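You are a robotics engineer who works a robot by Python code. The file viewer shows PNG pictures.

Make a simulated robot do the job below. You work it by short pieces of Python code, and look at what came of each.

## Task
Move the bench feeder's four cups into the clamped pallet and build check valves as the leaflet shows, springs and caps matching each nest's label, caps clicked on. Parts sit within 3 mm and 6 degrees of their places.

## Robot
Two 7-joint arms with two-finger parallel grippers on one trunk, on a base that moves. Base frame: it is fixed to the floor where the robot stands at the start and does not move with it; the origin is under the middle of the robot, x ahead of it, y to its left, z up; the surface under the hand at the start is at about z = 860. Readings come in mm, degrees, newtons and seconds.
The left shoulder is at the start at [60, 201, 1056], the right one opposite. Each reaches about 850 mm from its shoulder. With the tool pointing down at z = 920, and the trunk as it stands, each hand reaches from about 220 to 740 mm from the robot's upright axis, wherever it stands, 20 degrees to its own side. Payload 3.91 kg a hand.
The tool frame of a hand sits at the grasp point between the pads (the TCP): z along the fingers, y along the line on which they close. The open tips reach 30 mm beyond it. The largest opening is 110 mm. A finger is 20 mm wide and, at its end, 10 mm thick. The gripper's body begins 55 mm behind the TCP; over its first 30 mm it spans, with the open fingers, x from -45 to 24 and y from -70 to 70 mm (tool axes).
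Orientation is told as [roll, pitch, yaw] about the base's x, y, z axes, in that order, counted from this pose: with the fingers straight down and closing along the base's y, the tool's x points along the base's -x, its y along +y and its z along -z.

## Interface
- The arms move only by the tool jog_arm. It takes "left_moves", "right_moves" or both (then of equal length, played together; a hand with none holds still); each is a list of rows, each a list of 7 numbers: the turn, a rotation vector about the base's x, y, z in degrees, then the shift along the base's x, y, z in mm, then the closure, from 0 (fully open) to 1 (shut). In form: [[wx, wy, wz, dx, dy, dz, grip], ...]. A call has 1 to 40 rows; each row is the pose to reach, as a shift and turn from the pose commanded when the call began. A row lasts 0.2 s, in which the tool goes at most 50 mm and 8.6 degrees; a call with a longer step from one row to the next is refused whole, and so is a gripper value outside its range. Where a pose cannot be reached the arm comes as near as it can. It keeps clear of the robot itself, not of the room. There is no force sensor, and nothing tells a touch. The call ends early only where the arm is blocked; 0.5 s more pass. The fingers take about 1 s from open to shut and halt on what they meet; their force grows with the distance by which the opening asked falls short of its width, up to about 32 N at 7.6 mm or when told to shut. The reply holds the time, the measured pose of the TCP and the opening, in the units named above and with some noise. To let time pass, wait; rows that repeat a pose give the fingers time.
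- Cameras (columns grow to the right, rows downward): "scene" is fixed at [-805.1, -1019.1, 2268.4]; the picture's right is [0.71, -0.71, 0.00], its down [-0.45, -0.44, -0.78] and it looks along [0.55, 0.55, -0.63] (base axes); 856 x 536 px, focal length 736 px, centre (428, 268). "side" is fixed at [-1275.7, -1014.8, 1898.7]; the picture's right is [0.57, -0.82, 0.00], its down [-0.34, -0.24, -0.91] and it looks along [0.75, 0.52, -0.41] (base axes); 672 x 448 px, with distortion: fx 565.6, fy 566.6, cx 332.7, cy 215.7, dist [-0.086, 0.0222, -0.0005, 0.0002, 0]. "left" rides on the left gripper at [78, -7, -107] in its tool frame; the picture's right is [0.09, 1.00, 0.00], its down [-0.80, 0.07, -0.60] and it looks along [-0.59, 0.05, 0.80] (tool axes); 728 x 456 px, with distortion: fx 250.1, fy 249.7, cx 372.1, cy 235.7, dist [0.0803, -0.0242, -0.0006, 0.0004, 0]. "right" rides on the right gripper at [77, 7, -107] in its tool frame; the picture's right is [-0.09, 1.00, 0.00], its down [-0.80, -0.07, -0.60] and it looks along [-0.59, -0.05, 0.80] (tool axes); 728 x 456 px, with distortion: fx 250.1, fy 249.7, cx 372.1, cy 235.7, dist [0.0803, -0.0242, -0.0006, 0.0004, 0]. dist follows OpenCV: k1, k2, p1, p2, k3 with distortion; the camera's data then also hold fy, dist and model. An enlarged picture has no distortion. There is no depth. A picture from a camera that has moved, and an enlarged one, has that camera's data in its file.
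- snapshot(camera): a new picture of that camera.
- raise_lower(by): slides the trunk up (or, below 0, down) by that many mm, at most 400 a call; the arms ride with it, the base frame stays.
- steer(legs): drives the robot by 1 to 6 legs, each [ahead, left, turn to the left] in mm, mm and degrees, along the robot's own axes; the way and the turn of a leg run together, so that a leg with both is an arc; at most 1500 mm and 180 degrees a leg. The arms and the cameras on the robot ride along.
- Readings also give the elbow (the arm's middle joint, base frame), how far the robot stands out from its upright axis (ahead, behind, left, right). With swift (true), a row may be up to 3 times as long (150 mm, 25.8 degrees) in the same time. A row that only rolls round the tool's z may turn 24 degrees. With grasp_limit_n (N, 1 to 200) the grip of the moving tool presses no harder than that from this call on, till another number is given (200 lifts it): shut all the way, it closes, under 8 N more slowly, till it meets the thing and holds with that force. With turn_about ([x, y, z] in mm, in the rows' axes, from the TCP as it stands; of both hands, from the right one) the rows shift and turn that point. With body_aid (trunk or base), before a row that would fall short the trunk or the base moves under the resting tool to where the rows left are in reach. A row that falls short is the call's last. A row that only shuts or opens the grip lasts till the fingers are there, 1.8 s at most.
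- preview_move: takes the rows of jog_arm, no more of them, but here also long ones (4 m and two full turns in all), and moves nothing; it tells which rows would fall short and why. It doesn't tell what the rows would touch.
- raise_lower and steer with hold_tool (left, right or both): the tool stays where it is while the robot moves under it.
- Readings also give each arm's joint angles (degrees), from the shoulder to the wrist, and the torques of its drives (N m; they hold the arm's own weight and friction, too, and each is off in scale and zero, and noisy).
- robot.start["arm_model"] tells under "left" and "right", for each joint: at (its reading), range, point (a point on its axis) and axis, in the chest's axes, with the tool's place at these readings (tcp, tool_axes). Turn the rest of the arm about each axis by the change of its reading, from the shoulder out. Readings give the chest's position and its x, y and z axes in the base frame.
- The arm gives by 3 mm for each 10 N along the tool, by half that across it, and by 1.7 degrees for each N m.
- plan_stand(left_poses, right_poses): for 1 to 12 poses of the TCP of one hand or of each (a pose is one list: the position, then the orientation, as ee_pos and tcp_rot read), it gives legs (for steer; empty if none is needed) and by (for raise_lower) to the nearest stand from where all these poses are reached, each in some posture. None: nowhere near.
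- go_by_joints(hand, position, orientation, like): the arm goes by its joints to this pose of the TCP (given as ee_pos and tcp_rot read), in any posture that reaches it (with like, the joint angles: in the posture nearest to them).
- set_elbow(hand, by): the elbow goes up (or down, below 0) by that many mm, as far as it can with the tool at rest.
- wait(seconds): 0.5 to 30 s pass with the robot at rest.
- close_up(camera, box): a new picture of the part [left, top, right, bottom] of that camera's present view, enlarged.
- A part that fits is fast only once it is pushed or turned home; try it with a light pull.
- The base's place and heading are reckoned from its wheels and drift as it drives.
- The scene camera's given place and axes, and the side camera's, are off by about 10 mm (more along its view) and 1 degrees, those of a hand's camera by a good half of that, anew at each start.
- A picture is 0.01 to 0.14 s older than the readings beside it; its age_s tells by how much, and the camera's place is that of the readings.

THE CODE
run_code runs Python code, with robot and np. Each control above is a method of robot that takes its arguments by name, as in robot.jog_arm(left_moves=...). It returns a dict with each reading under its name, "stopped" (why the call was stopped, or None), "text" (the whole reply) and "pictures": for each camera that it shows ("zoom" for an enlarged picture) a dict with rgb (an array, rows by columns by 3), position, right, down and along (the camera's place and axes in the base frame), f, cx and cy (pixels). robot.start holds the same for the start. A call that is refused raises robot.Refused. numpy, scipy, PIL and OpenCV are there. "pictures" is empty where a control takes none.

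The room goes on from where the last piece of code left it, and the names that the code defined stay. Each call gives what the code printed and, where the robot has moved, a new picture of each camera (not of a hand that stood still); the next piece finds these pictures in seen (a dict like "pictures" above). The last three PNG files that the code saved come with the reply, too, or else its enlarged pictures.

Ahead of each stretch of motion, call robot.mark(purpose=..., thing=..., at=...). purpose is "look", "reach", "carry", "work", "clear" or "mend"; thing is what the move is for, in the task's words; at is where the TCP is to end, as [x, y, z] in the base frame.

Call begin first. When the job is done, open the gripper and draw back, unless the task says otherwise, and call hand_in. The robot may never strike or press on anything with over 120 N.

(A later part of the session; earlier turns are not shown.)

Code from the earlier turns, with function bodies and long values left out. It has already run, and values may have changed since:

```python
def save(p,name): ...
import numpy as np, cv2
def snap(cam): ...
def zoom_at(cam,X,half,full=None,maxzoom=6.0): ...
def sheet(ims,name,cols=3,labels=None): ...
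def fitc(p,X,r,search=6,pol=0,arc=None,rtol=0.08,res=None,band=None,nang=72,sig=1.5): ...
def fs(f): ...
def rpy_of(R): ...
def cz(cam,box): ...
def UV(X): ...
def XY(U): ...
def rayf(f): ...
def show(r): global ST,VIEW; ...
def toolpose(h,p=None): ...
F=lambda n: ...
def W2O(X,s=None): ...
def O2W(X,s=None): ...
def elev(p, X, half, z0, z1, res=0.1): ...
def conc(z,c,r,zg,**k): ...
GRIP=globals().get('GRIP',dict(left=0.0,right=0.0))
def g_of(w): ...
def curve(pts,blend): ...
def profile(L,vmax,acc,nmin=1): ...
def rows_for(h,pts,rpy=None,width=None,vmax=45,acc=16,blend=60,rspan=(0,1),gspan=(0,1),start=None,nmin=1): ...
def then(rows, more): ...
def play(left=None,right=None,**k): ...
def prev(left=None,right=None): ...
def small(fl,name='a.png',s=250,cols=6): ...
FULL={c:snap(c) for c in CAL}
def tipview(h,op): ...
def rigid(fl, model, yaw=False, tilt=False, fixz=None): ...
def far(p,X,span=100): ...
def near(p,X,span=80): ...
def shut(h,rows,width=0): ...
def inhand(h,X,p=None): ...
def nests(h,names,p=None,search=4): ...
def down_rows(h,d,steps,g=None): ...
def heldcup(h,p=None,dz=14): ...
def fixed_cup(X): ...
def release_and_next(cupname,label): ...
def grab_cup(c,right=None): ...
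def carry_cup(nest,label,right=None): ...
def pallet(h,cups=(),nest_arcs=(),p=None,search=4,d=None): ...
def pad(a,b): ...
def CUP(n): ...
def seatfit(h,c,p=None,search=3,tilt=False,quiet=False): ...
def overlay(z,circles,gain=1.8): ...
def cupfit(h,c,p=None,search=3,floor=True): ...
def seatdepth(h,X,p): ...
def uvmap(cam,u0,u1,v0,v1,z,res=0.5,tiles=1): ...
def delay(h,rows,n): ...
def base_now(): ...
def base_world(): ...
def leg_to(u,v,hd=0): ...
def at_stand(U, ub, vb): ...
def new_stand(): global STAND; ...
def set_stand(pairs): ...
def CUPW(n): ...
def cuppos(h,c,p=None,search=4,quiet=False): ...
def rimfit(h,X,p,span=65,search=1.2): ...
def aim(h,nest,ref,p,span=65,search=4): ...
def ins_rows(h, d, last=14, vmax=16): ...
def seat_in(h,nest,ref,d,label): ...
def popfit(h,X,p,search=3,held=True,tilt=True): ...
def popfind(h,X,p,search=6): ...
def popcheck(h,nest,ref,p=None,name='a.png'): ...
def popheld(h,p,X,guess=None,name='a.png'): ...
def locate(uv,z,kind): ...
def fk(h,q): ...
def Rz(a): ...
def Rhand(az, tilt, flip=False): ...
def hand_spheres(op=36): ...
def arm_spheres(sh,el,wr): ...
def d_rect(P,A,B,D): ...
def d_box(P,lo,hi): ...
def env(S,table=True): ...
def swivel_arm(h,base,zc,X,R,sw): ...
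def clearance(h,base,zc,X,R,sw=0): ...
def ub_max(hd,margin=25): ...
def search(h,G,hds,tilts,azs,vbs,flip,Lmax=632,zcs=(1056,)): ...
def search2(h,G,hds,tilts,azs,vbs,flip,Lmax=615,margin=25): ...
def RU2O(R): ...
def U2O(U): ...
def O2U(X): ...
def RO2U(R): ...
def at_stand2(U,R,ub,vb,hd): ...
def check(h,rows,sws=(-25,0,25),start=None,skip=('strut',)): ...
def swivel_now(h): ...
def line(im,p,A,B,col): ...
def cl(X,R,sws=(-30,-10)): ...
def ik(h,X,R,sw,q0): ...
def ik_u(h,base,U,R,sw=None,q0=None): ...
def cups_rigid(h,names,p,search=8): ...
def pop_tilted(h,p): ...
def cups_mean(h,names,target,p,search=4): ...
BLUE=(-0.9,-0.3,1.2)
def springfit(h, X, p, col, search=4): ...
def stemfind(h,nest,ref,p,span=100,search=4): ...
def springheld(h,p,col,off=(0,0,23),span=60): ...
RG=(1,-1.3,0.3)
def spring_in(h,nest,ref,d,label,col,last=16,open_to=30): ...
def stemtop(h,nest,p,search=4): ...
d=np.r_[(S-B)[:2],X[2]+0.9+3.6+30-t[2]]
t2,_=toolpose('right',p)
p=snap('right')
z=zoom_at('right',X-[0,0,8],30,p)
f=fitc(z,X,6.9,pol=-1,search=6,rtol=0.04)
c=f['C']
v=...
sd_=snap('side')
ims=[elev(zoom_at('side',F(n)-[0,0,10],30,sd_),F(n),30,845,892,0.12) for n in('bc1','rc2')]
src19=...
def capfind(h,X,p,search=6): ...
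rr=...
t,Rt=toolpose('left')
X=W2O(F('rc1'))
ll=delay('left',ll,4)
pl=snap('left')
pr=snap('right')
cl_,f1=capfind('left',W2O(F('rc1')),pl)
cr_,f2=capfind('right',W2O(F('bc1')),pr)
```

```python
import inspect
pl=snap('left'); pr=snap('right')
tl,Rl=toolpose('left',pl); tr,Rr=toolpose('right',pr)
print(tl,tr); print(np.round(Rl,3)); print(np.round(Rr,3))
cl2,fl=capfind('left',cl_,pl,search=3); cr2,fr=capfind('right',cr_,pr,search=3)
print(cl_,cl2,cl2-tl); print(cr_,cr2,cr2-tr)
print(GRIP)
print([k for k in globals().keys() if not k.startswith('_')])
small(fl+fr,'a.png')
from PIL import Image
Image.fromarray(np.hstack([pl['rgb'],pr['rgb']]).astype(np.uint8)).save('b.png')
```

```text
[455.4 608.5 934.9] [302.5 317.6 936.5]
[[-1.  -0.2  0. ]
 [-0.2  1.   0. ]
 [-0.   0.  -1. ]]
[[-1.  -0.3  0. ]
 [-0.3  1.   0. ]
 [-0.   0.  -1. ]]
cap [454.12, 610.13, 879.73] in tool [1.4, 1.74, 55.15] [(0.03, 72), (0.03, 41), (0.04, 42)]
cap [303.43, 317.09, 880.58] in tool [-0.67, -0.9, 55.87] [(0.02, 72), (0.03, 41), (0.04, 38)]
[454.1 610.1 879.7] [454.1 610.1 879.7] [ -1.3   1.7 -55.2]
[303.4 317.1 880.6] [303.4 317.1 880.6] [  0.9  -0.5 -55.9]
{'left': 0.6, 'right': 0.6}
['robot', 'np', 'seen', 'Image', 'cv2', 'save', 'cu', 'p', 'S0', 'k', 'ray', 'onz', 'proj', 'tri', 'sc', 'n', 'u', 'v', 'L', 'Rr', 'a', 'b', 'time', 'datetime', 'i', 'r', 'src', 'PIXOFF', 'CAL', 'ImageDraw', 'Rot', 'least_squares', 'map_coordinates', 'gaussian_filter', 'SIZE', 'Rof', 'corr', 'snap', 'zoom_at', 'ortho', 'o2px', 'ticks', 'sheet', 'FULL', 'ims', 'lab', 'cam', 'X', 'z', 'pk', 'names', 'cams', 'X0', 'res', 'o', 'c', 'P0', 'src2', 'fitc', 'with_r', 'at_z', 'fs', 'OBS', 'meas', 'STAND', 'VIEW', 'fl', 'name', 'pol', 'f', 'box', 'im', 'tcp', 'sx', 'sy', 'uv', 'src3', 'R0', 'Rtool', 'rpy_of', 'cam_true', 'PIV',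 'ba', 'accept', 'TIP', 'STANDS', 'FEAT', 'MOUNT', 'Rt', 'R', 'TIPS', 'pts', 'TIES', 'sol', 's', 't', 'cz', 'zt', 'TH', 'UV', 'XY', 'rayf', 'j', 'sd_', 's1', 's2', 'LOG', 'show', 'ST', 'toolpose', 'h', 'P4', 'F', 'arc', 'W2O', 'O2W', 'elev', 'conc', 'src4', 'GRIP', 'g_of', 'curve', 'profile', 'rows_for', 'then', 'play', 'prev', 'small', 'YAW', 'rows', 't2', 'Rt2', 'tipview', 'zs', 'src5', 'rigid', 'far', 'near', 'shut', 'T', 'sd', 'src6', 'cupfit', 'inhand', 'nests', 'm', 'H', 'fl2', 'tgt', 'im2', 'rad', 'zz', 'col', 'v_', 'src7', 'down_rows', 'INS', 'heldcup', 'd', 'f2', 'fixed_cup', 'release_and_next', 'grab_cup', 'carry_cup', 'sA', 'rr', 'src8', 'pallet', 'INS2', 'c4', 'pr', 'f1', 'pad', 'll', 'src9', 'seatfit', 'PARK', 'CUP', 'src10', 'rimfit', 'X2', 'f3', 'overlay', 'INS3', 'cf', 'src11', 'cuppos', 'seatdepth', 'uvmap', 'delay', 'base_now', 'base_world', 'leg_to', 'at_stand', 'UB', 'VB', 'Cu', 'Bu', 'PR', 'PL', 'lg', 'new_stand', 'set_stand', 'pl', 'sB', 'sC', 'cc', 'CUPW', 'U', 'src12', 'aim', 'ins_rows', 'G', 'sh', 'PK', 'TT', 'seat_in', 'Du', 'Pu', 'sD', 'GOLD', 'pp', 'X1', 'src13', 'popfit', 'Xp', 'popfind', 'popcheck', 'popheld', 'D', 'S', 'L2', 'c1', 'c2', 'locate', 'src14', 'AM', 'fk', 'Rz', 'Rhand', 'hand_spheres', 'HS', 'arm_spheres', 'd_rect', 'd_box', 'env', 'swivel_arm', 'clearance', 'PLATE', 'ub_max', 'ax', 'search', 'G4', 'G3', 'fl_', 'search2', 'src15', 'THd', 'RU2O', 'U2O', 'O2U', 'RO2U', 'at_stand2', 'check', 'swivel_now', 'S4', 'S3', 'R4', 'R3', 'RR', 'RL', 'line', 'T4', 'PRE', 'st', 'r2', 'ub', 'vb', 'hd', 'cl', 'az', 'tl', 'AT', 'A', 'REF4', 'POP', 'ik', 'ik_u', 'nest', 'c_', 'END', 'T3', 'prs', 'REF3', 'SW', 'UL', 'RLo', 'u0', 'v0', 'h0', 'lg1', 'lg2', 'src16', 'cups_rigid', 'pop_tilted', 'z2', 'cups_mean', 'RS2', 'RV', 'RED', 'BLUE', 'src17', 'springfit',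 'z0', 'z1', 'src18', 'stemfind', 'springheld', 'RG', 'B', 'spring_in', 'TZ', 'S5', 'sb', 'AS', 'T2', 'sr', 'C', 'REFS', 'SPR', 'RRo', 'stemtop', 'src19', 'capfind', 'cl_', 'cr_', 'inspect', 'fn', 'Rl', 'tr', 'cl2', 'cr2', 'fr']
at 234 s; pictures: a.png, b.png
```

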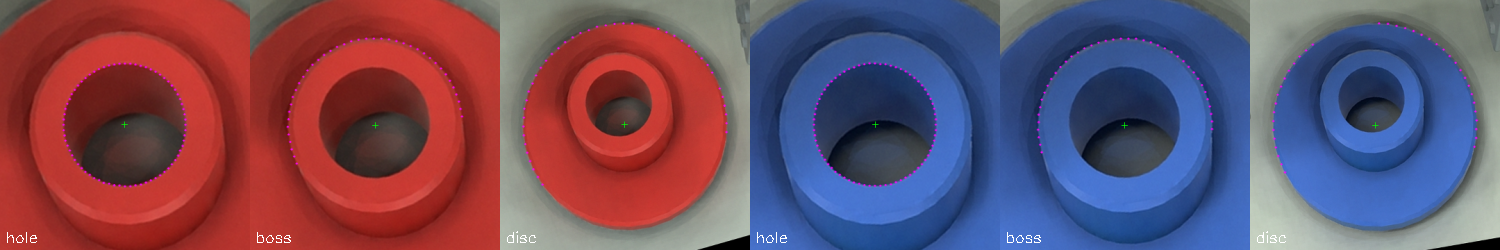

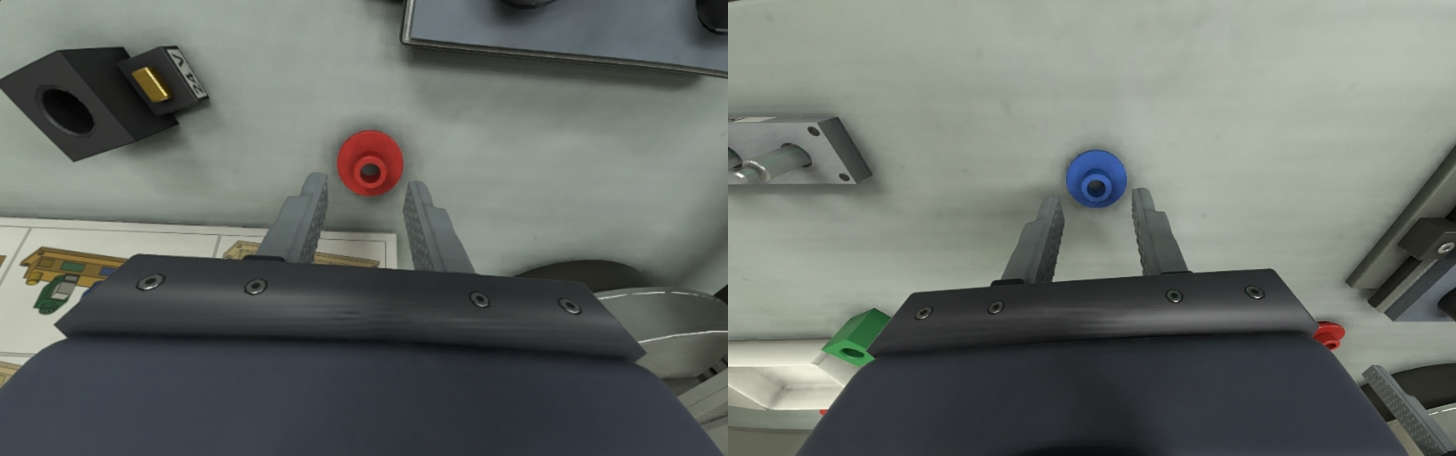

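```python
ll=rows_for('left',[cl_+[0,0,22.5]],vmax=14,acc=5); rr=rows_for('right',[cr_+[0,0,22.5]],vmax=14,acc=5)
ll,rr=pad(ll,rr)
print(np.round(shut('left',ll),2)); print(np.round(shut('right',rr),2))
print(ST)
```

```text
[[  0.    0.    0.   -0.1   0.2  -3.2   0.6]
 [  0.    0.    0.   -0.4   0.5 -10.6   0.6]
 [  0.    0.    0.   -0.8   1.1 -22.1   0.6]
 [  0.    0.    0.   -1.1   1.5 -29.5   0.6]
 [  0.    0.    0.   -1.2   1.7 -32.7   0.6]
 [  0.    0.    0.   -1.2   1.7 -32.7   1. ]]
[[  0.    0.    0.    0.1  -0.1  -3.2   0.6]
 [  0.    0.    0.    0.3  -0.2 -10.8   0.6]
 [  0.    0.    0.    0.6  -0.3 -22.6   0.6]
 [  0.    0.    0.    0.8  -0.5 -30.1   0.6]
 [  0.    0.    0.    0.9  -0.5 -33.4   0.6]
 [  0.    0.    0.    0.9  -0.5 -33.4   1. ]]
{'stopped': None, 'text': "clock: 234.2\nleft_ee_pos: [455.1, 608.4, 934.1]\nleft_tcp_rot: [0.2, -0.4, 10.6]\nleft_opening: 43.7\nleft_joint angles: [-23.2, 51.4, -15.4, 73.2, -9.0, 60.9, 18.0]\nleft_joint torques: [-4.72, -15.65, 1.22, -5.68, 0.08, 0.13, -0.01]\nleft_elbow: [177.0, 637.9, 1290.2]\nright_ee_pos: [301.1, 317.5, 934.7]\nright_tcp_rot: [0.1, 0.0, 15.5]\nright_opening: 43.5\nright_joint angles: [-14.6, 20.9, -3.4, 122.1, -26.8, 44.3, 26.6]\nright_joint torques: [-3.16, -8.81, 1.27, -4.35, 0.01, 0.03, -0.03]\nright_elbow: [137.9, 165.6, 1365.0]\nleft joints allow a turn about the tool's z of: [210.0, -190.0]\nright joints allow a turn about the tool's z of: [230.0, -230.0]\ntrunk travel left (down, up): [-501.0, 89.0]\nrobot x, y, heading: [-85.5, 418.3, 10.3]\nstands out: [616.0, 287.0, 293.0, 347.0]\nchest position: [-84.2, 414.9, 1056.8]\nchest axes: [[0.9841, 0.1777, -0.0021], [-0.1777, 0.9841, 0.0003], [0.0021, 0.0001, 1.0]]", 'clock': 234.2, 'left_ee_pos': [455.1, 608.4, 934.1], 'left_tcp_rot': [0.2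, -0.4, 10.6], 'left_opening': 43.7, 'left_joint angles': [-23.2, 51.4, -15.4, 73.2, -9.0, 60.9, 18.0], 'left_joint torques': [-4.72, -15.65, 1.22, -5.68, 0.08, 0.13, -0.01], 'left_elbow': [177.0, 637.9, 1290.2], 'right_ee_pos': [301.1, 317.5, 934.7], 'right_tcp_rot': [0.1, 0.0, 15.5], 'right_opening': 43.5, 'right_joint angles': [-14.6, 20.9, -3.4, 122.1, -26.8, 44.3, 26.6], 'right_joint torques': [-3.16, -8.81, 1.27, -4.35, 0.01, 0.03, -0.03], 'right_elbow': [137.9, 165.6, 1365.0], "left joints allow a turn about the tool's z of": [210.0, -190.0], "right joints allow a turn about the tool's z of": [230.0, -230.0], 'trunk travel left (down, up)': [-501.0, 89.0], 'robot x, y, heading': [-85.5, 418.3, 10.3], 'stands out': [616.0, 287.0, 293.0, 347.0], 'chest position': [-84.2, 414.9, 1056.8], 'chest axes': [[0.9841, 0.1777, -0.0021], [-0.1777, 0.9841, 0.0003], [0.0021, 0.0001, 1.0]], 'pictures': {}}
at 234 s; pictures: none, as the robot has not moved
```

```python
robot.mark(purpose='reach',thing='red cap and blue cap',at=[float(x) for x in cl_+[0,0,22.5]])
r=play(left=shut('left',ll),right=shut('right',rr))
pl=snap('left'); pr=snap('right')
tl,Rl=toolpose('left',pl); tr,Rr=toolpose('right',pr)
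cl2,fl=capfind('left',tl+Rl@[0,0,22.5],pl,search=3); cr2,fr=capfind('right',tr+Rr@[0,0,22.5],pr,search=3)
small(fl+fr,'a.png')
```

```text
t=236.6 stopped=None base [-85.5, 418.3, 10.3] chestz 1056.8
  left [453.8, 611.1, 902.5] [0.2, -0.2, 10.6] open 20.8 q [-21.9, 53.9, -15.3, 74.8, -9.0, 56.6, 17.9]
  right [302.5, 314.6, 902.4] [0.3, 0.0, 15.1] open 20.7 q [-13.7, 26.1, -5.3, 123.2, -29.1, 37.6, 28.3]
cap [453.06, 609.51, 879.49] in tool [-0.66, -0.02, 22.0] [(0.03, 60), (0.04, 31), (0.15, 15)]
cap [303.34, 316.54, 879.44] in tool [0.89, -0.13, 22.87] [(0.03, 57), (0.04, 29), (0.04, 18)]
at 237 s; pictures: scene, right, left, side, a.png
```

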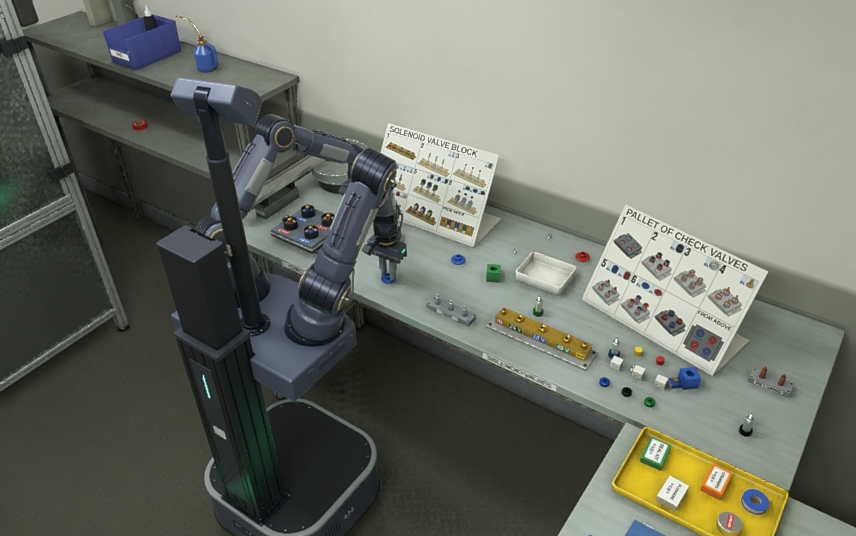

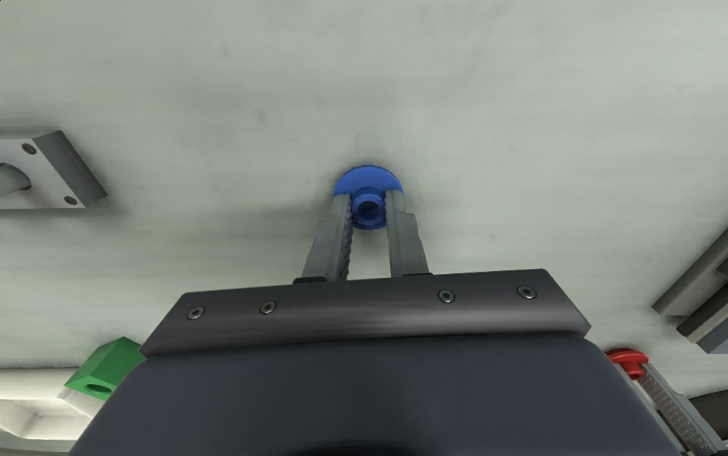

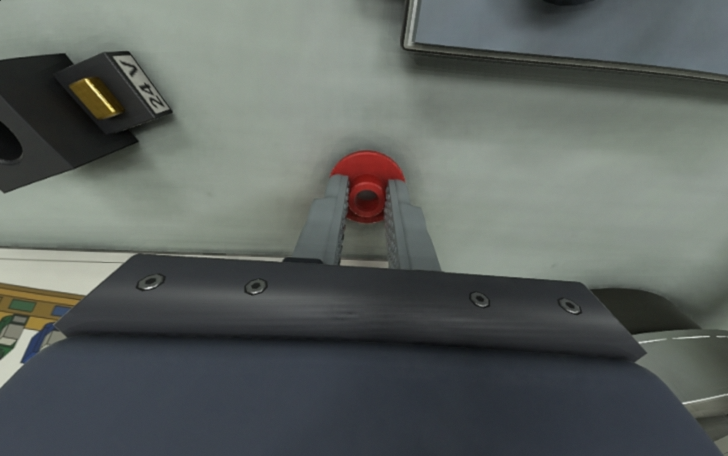

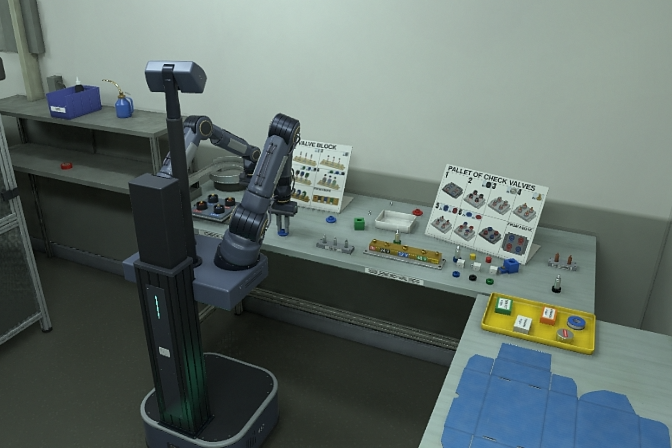

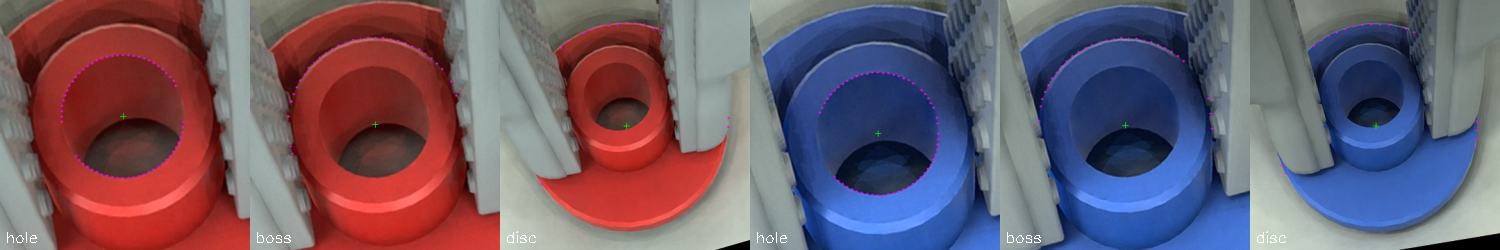

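```python
print([np.round(CUP(n),1) for n in ['nFL','nFR','nBL','nBR']])
capL=inhand('left',cl2,pl); capR=inhand('right',cr2,pr); print(capL,capR)
H=CUP('nFL')+[0,0,9.2+20.4+22+14]
ll=rows_for('left',[tl+[0,0,75],H+[18,-5,8],H],vmax=38,acc=12,blend=40)
print(np.round(ll,1))
print(check('left',ll)); prev(left=ll)
```

```text
[array([242.2, 715.3, 916.4]), array([258.2, 628.8, 916.4]), array([324.8, 730.6, 916.5]), array([340.8, 644. , 916.4])]
[-0.7 -0.  22. ] [ 0.9 -0.1 22.9]
[[   0.     0.     0.     0.     0.     8.5    1. ]
 [   0.     0.     0.     0.     0.    28.3    1. ]
 [   0.     0.     0.    -4.4    2.3   58.6    1. ]
 [   0.     0.     0.   -30.2   15.9   76.9    1. ]
 [   0.     0.     0.   -61.8   32.5   79.4    1. ]
 [   0.     0.     0.   -93.5   49.1   81.6    1. ]
 [   0.     0.     0.  -125.1   65.7   83.8    1. ]
 [   0.     0.     0.  -156.8   82.4   86.     1. ]
 [   0.     0.     0.  -184.6   96.3   86.5    1. ]
 [   0.     0.     0.  -202.6  103.8   83.7    1. ]
 [   0.     0.     0.  -210.1  106.    80.5    1. ]]
left clearances {'table': (53, 0, -25)} max reach 522 rows 11
None
preview: every row is in reach
at 237 s; pictures: scene, side
```

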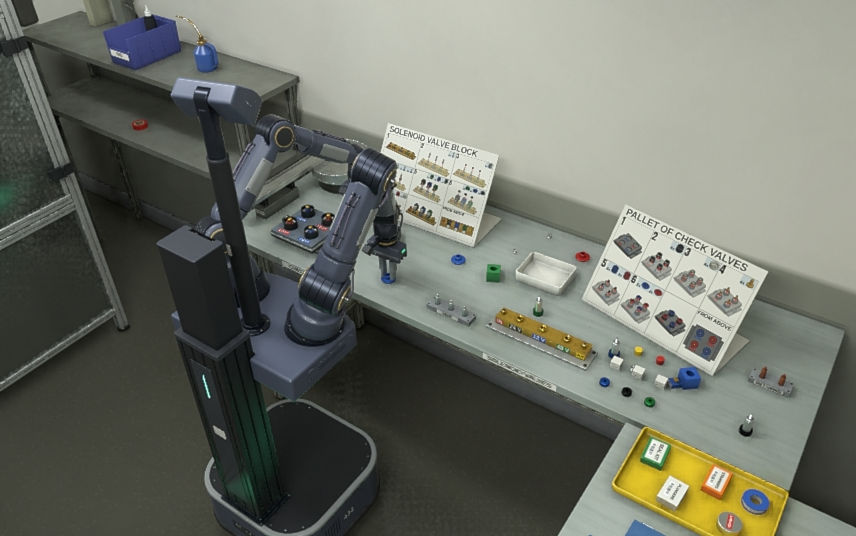

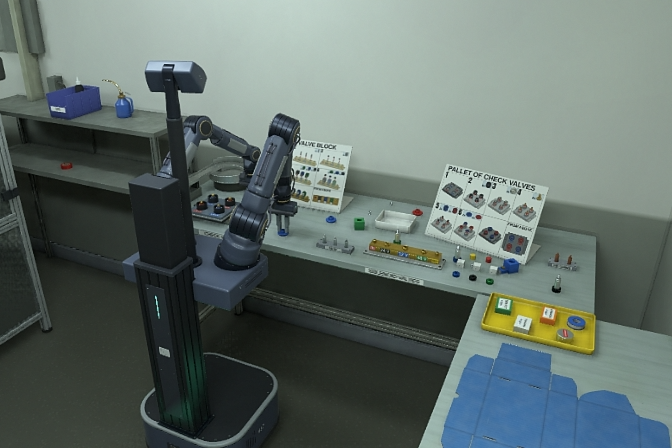

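```python
ll=rows_for('left',[tl+[0,0,88],H+[22,-8,12],H],vmax=38,acc=12,blend=45)
robot.mark(purpose='carry',thing='red cap to front-left nest',at=[float(x) for x in CUP('nFL')+[0,0,38.3]])
r=play(left=ll)
pl=snap('left'); tl,Rl=toolpose('left',pl)
c2,f2=capfind('left',tl+Rl@capL,pl,search=3)
X,G,fl=aim('left','nFL','nBL',pl,65)
print(X,G,tl)
small(f2+fl,'a.png')
z=zoom_at('left',CUP('nFL')+[0,0,10],45,FULL['left']); save(z['rgb'],'b.png') if False else Image.fromarray(overlay(z,[(X+[0,0,.9],22.9,(255,255,0))],1.5)).save('b.png')
```

```text
t=239.2 stopped=None base [-85.5, 418.3, 10.3] chestz 1056.5
  left [241.4, 716.2, 982.1] [0.2, -0.2, 10.6] open 20.8 q [-21.6, 13.1, -22.3, 116.6, -19.4, 52.5, 12.2]
  right [302.1, 315.0, 902.4] [0.3, 0.1, 15.1] open 20.7 q [-13.6, 26.2, -5.2, 123.0, -29.1, 37.7, 28.2]
cap [242.86, 716.89, 959.91] in tool [-0.46, -0.02, 21.55] [(0.03, 47), (0.03, 27), (0.05, 11)]
cup [327.38, 732.25, 912.29] rms 0.16 n 35
rim C=[245.94, 717.59, 913.16] r=22.88 rms=0.17 n=15
target by neighbour [244.77, 716.92, 912.26] diff [1.17, 0.67, 0.0]
[245.9 717.6 912.3] [244.8 716.9 912.3] [242.3 716.8 981.5]
at 239 s; pictures: scene, left, side, a.png, b.png
```

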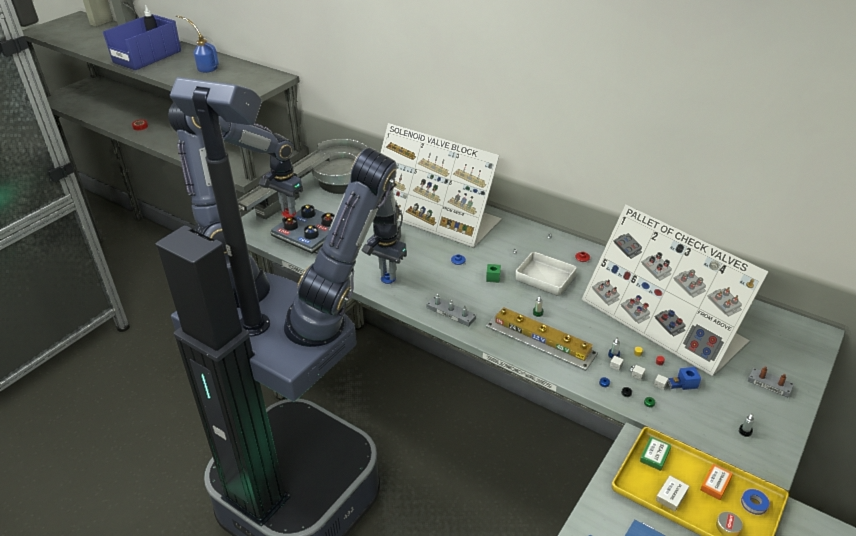

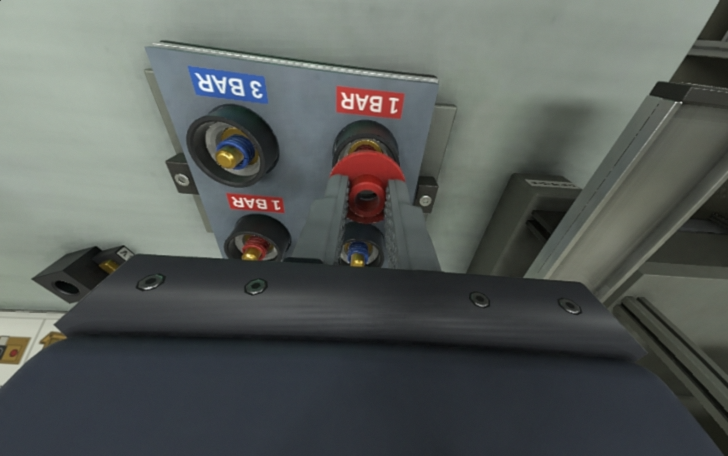

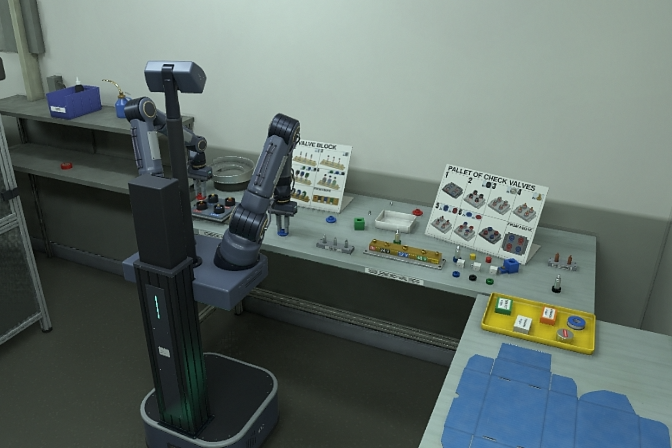

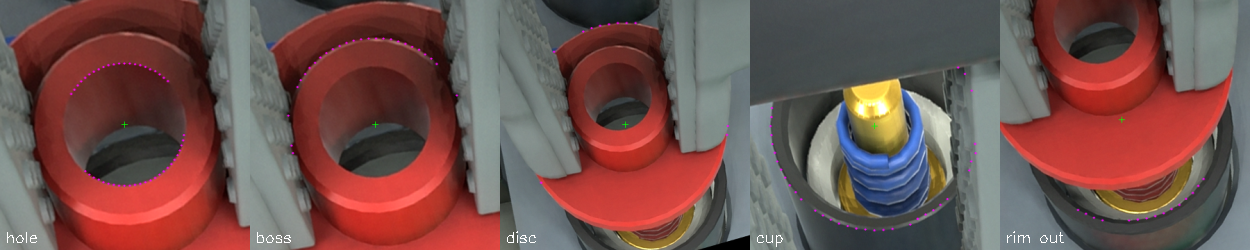

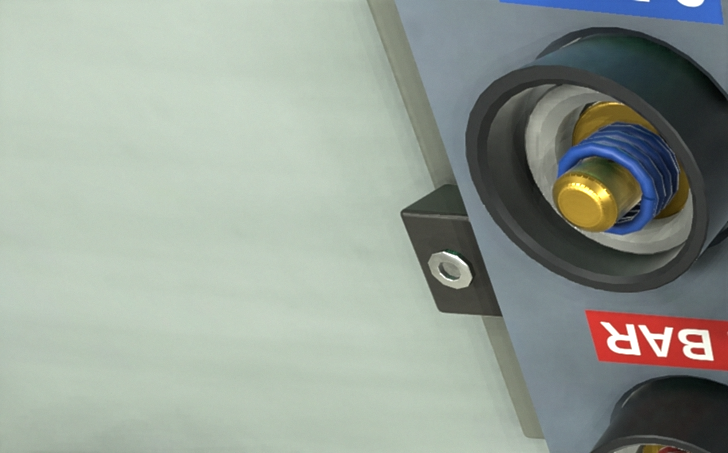

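```python
X,G,fl=aim('left','nFL','nFR',pl,65)
print(X,G,tl)
Xb,fb=cuppos('left',CUP('nBR'),pl,4)
print('by BR',Xb+CUP('nFL')-CUP('nBR'))
small(fl+fb,'a.png')
z=zoom_at('left',CUP('nFL')+[0,0,10],40,pl); Image.fromarray(overlay(z,[(X+[0,0,.9],22.9,(255,255,0)),(X+[0,0,.9],20.3,(0,255,255))],1.5)).save('b.png')
```

```text
cup [258.29, 627.88, 916.66] rms 0.05 n 59
rim C=[241.79, 715.76, 917.58] r=22.88 rms=0.05 n=25
target by neighbour [242.25, 714.38, 916.68] diff [-0.46, 1.37, 0.0]
[241.8 715.8 916.7] [242.2 714.4 916.7] [242.3 716.8 981.5]
cup [341.11, 643.56, 916.68] rms 0.05 n 39
by BR [242.5 714.8 916.7]
at 239 s; pictures: a.png, b.png
```

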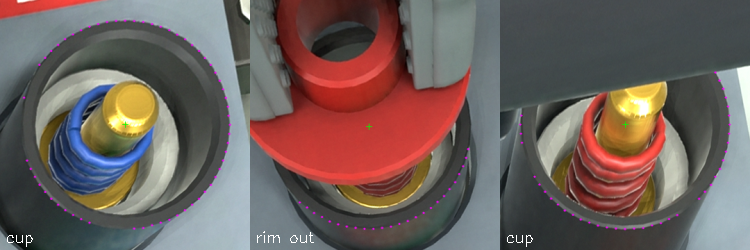

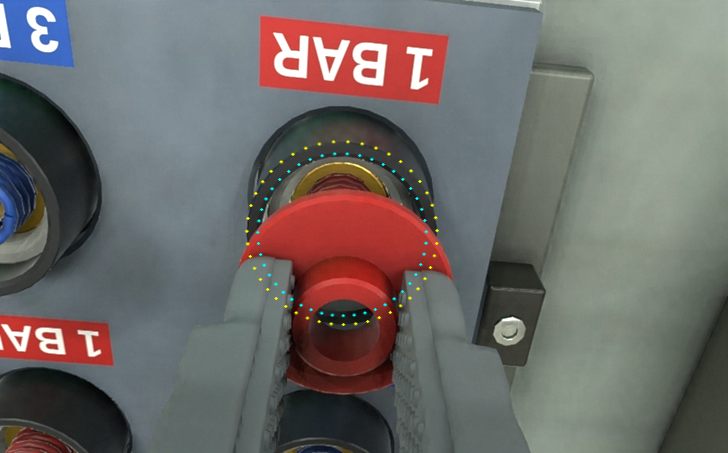

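```python
CFL=X.copy()
d=np.r_[(X-c2)[:2], (X[2]+0.9+1.5+20.4)-c2[2]]
print(d)
ll=ins_rows('left',d,last=10,vmax=10); print(np.round(ll,2))
r=play(left=ll)
pl=snap('left'); tl,Rl=toolpose('left',pl)
c2,f2=capfind('left',tl+Rl@capL,pl,search=3)
X,G,fl=aim('left','nFL','nFR',pl,50)
print(X,G,tl, 'cap-cup',c2-X)
small(f2+fl,'a.png')
z=zoom_at('left',CUP('nFL')+[0,0,10],40,pl); Image.fromarray(overlay(z,[(X+[0,0,.9],22.9,(255,255,0))],1.5)).save('b.png')
```

```text
[ -1.1  -1.1 -20.4]
[[  0.    0.    0.   -0.3  -0.3  -3.2   1. ]
 [  0.    0.    0.   -0.8  -0.9  -7.9   1. ]
 [  0.    0.    0.   -1.1  -1.1 -12.5   1. ]
 [  0.    0.    0.   -1.1  -1.1 -16.1   1. ]
 [  0.    0.    0.   -1.1  -1.1 -18.8   1. ]
 [  0.    0.    0.   -1.1  -1.1 -20.4   1. ]]
t=240.6 stopped=None base [-85.5, 418.3, 10.3] chestz 1056.5
  left [240.1, 714.4, 962.0] [0.2, -0.2, 10.6] open 20.8 q [-20.5, 15.5, -22.5, 118.1, -19.4, 48.4, 12.2]
  right [302.1, 315.0, 902.4] [0.3, 0.1, 15.1] open 20.7 q [-13.6, 26.2, -5.2, 123.0, -29.1, 37.7, 28.2]
cap [242.03, 715.89, 940.26] in tool [-0.81, 0.09, 22.18] [(0.02, 45), (0.03, 27), (0.14, 13)]
cup [257.32, 628.18, 916.87] rms 0.05 n 60
rim C=[241.36, 715.85, 917.8] r=22.88 rms=0.21 n=18
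target by neighbour [241.27, 714.69, 916.9] diff [0.08, 1.17, 0.0]
[241.4 715.9 916.9] [241.3 714.7 916.9] [241.2 715.6 962.4] cap-cup [ 0.7  0.  23.4]
at 241 s; pictures: scene, left, side, a.png, b.png
```

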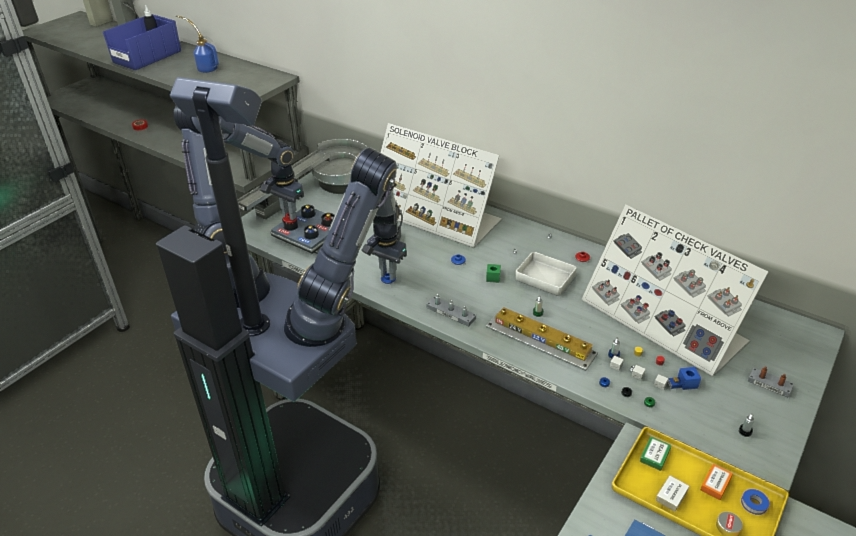

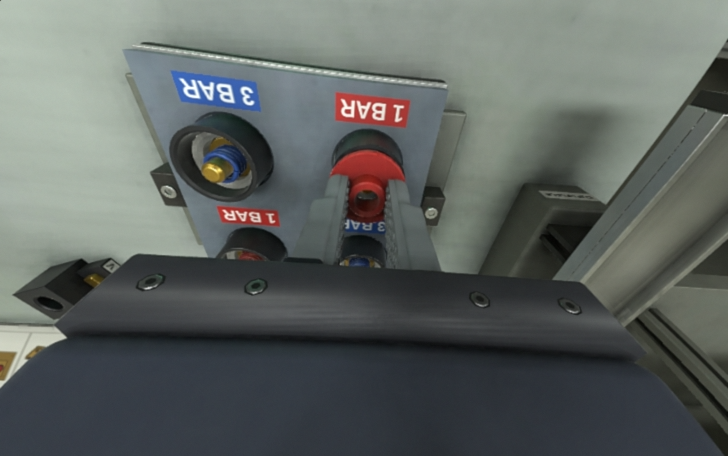

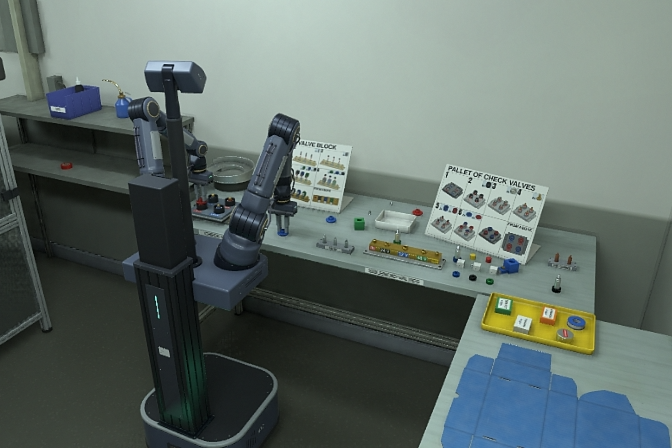

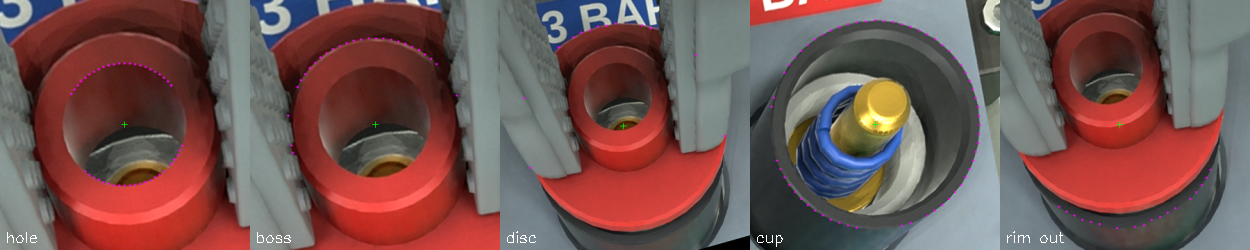

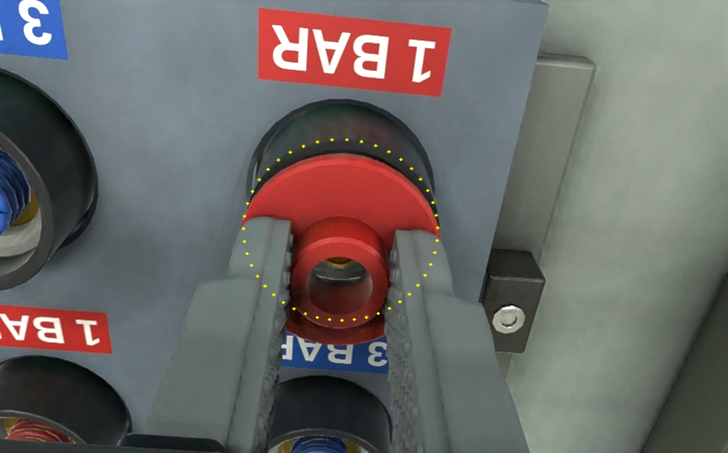

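```python
src20='''
def capstate(h,nest,ref,capin,name='a.png',show_=True):
    p=snap(h); t,R=toolpose(h,p)
    c,f=capfind(h,t+R@capin,p,search=2)
    Xn,fn=cuppos(h,CUP(ref),p,4)
    G=Xn+CUP(nest)-CUP(ref)
    print('cap rel. nest (by %s)'%ref,np.round(c-G,2),' tcp rel.',np.round(t-G,2),' nominal in-hand', np.round(t+R@capin-G,2))
    if show_:
        z=zoom_at(h,G+[0,0,0],36,p); Image.fromarray(overlay(z,[],1.6)).save(name)
    return c,G,t,p
'''
exec(src20)
capL=np.array([-0.6,0.0,21.9])
robot.mark(purpose='work',thing='press red cap home on front-left cup',at=[241.3,715.6,955.0])
ll=[[0,0,0,-0.3,0,-2,1],[0,0,0,-0.5,0,-5,1],[0,0,0,-0.5,0,-8,1],[0,0,0,-0.5,0,-10.5,1],[0,0,0,-0.5,0,-12,1]]
r=play(left=ll)
print(r['left_joint torques'])
c,G,t,pl=capstate('left','nFL','nFR',capL)
```

```text
t=241.8 stopped=None base [-85.6, 418.3, 10.3] chestz 1057.1
  left [240.7, 715.1, 955.5] [0.2, -0.2, 10.6] open 20.8 q [-19.9, 16.5, -22.6, 118.6, -19.3, 46.9, 11.9]
  right [302.1, 314.8, 902.4] [0.4, 0.1, 15.1] open 20.7 q [-13.6, 26.4, -5.2, 123.0, -29.0, 37.6, 28.2]
[-0.27, -3.17, 0.43, -2.31, -0.17, -0.63, -0.04]
cap [241.52, 715.57, 931.91] in tool [-0.66, 0.04, 21.88] [(0.03, 54), (0.02, 27), (0.04, 9)]
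cup [257.76, 627.89, 914.96] rms 0.04 n 61
cap rel. nest (by nFR) [-0.2  1.2 16.9]  tcp rel. [-0.9  0.9 38.8]  nominal in-hand [-0.2  1.1 16.9]
at 242 s; pictures: scene, left, side, a.png
```

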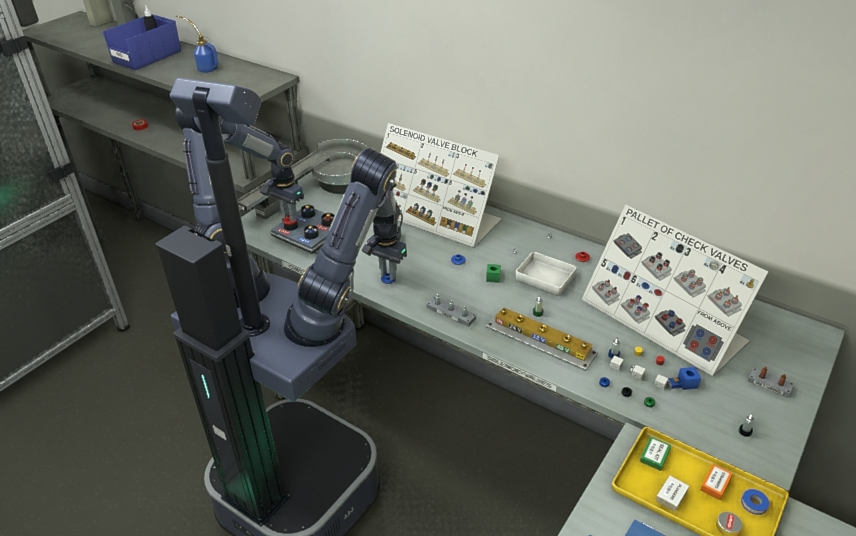

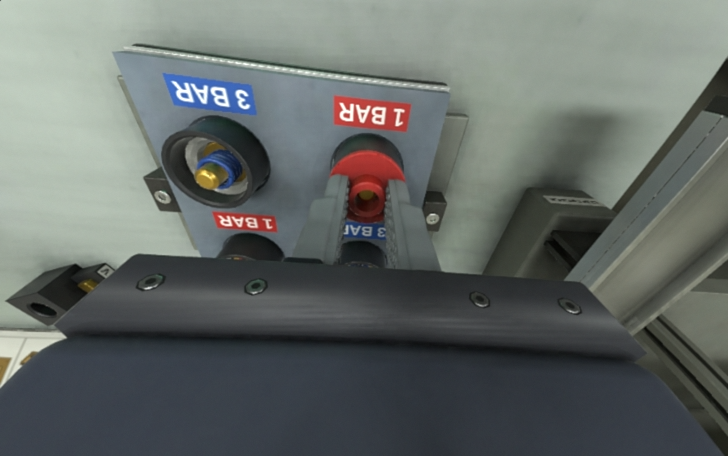

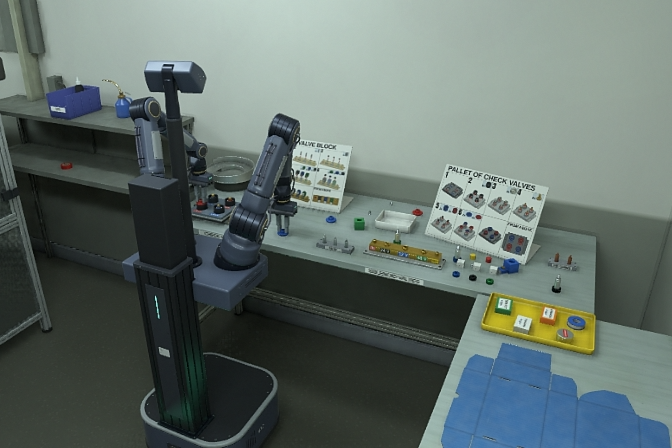

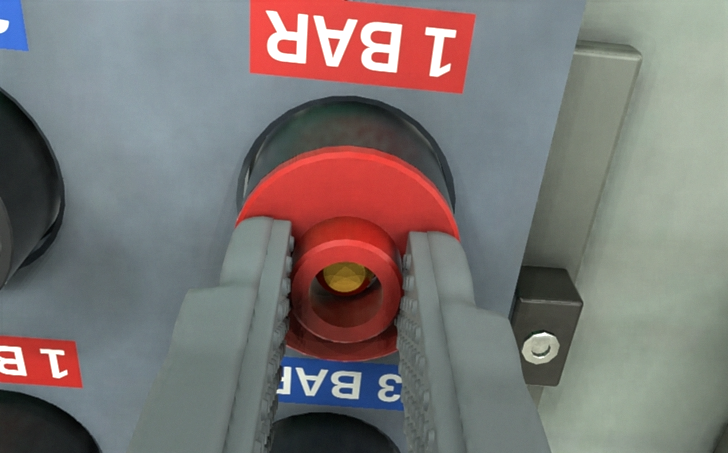

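```python
def jointpics(nest,name='j.png',extra=()):
    ims=[]
    for cam in ('scene','side'):
        z=zoom_at(cam,CUPW(nest)+[0,0,0],60,snap(cam))
        ims.append(np.clip(np.asarray(z['rgb'])*1.7,0,255).astype(np.uint8))
    hh=min(i.shape[0] for i in ims)
    ims=[cv2.resize(i,(int(i.shape[1]*hh/i.shape[0]),hh)) for i in ims]
    Image.fromarray(np.hstack(ims)).save(name)
    return ims
J0=jointpics('nFL')
```

```text
at 242 s; pictures: j.png
```

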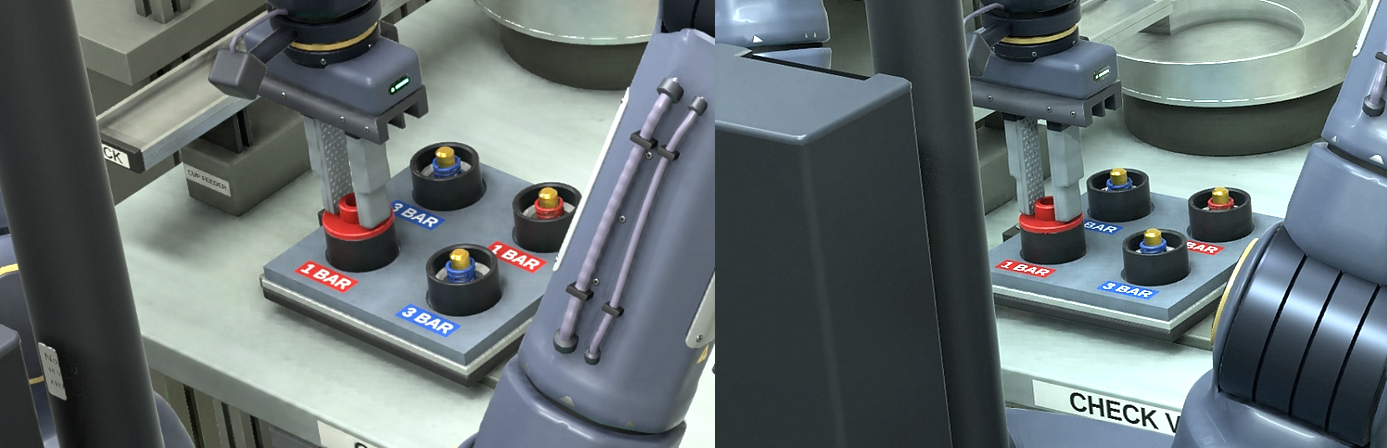

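```python
r=play(left=[[0,0,0,0,0,-2,1],[0,0,0,0,0,-4,1],[0,0,0,0,0,-5,1]])
print(r['left_joint torques'])
c,G,t,pl=capstate('left','nFL','nFR',capL)
J1=jointpics('nFL')
def crop2(J,s=3):
    a=J[0][170:290,300:420]; b=J[1][160:280,J[1].shape[1]//2-60:J[1].shape[1]//2+60]
    return np.hstack([cv2.resize(a,None,fx=s,fy=s,interpolation=cv2.INTER_CUBIC),cv2.resize(b,None,fx=s,fy=s,interpolation=cv2.INTER_CUBIC)])
Image.fromarray(np.hstack([crop2(J0),crop2(J1)])).save('j.png')
```

```text
t=242.6 stopped=None base [-85.6, 418.3, 10.3] chestz 1056.7
  left [239.7, 715.4, 954.5] [0.3, -0.3, 10.7] open 20.9 q [-19.9, 16.7, -22.6, 118.5, -19.3, 46.7, 12.0]
  right [301.1, 314.4, 901.3] [0.3, 0.0, 15.1] open 20.7 q [-13.6, 26.4, -5.3, 123.0, -29.1, 37.6, 28.2]
[-0.25, -0.57, 0.76, -0.3, 0.18, -1.27, -0.02]
cap [241.38, 715.9, 933.19] in tool [-0.77, 0.06, 21.62] [(0.02, 56), (0.04, 32), (0.02, 8)]
cup [257.51, 628.23, 916.78] rms 0.05 n 61
cap rel. nest (by nFR) [-0.1  1.2 16.4]  tcp rel. [-0.9  0.9 38. ]  nominal in-hand [-0.2  1.1 16.1]
at 243 s; pictures: scene, side, a.png, j.png
```

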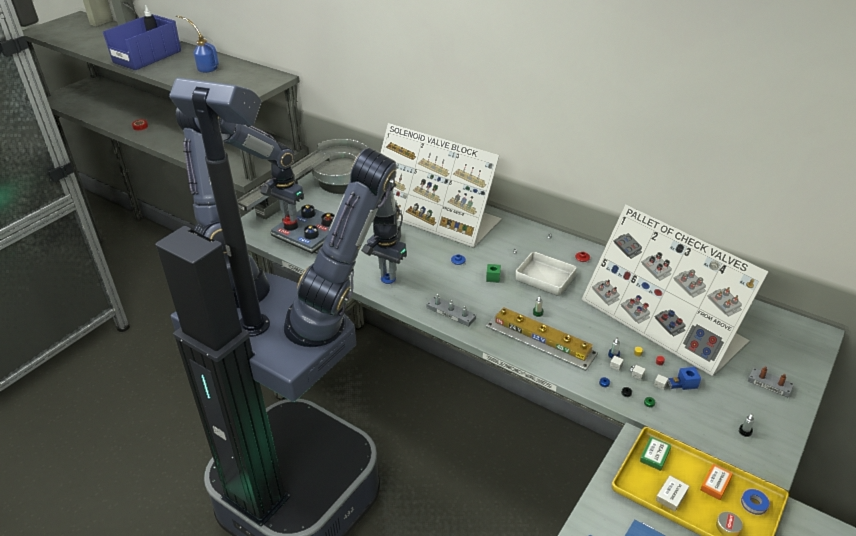

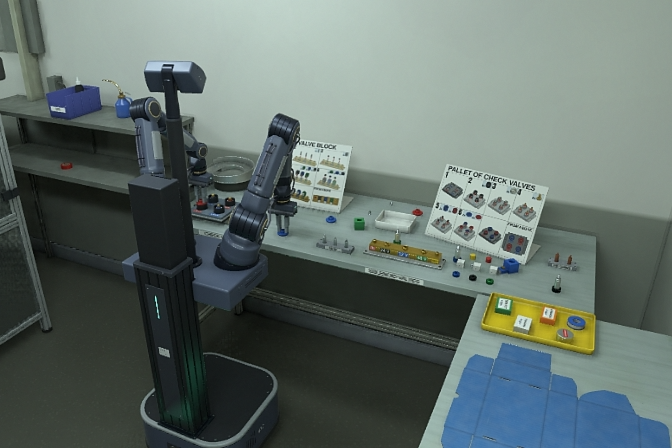

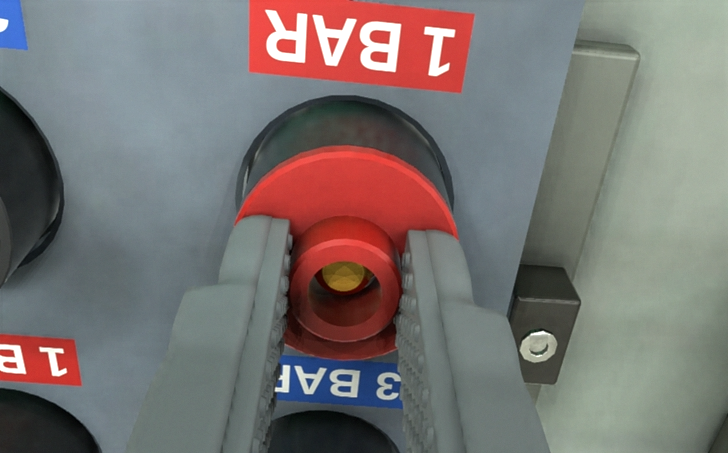

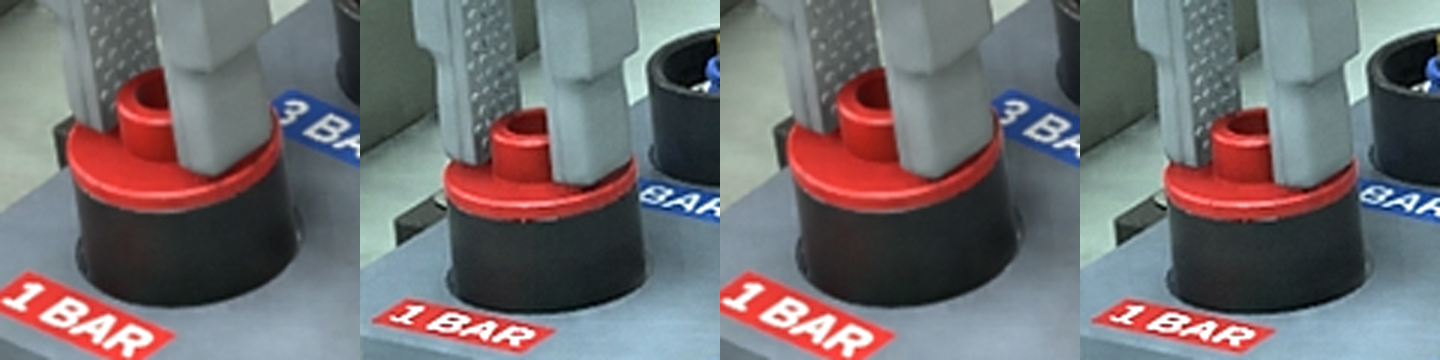

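```python
robot.mark(purpose='work',thing='light pull on red cap, front-left',at=[241.0,715.5,958.5])
r=play(left=[[0,0,0,0,0,4,1],[0,0,0,0,0,9,1],[0,0,0,0,0,12,1],[0,0,0,0,0,13.8,1]])
print(r['left_joint torques'])
c,G,t,pl=capstate('left','nFL','nFR',capL)
J2=jointpics('nFL')
Image.fromarray(np.hstack([crop2(J1),crop2(J2)])).save('j.png')
```

```text
t=243.6 stopped=None base [-85.5, 418.3, 10.3] chestz 1057.1
  left [241.3, 716.0, 958.5] [0.2, -0.2, 10.6] open 20.8 q [-20.2, 16.0, -22.5, 118.4, -19.4, 47.7, 12.1]
  right [303.7, 316.4, 901.5] [0.3, 0.1, 15.1] open 20.7 q [-13.7, 26.2, -5.2, 123.0, -29.1, 37.7, 28.3]
[-2.87, -7.61, 1.9, -4.41, -0.02, -0.04, 0.05]
cap [242.86, 713.17, 937.15] in tool [-0.4, 0.03, 20.82] [(0.02, 60), (0.04, 28), (0.04, 11)]
cup [258.61, 625.75, 916.44] rms 0.05 n 61
cap rel. nest (by nFR) [ 0.3  0.9 20.7]  tcp rel. [-0.1  0.7 41.5]  nominal in-hand [ 0.5  0.9 19.6]
at 244 s; pictures: scene, left, side, a.png, j.png
```

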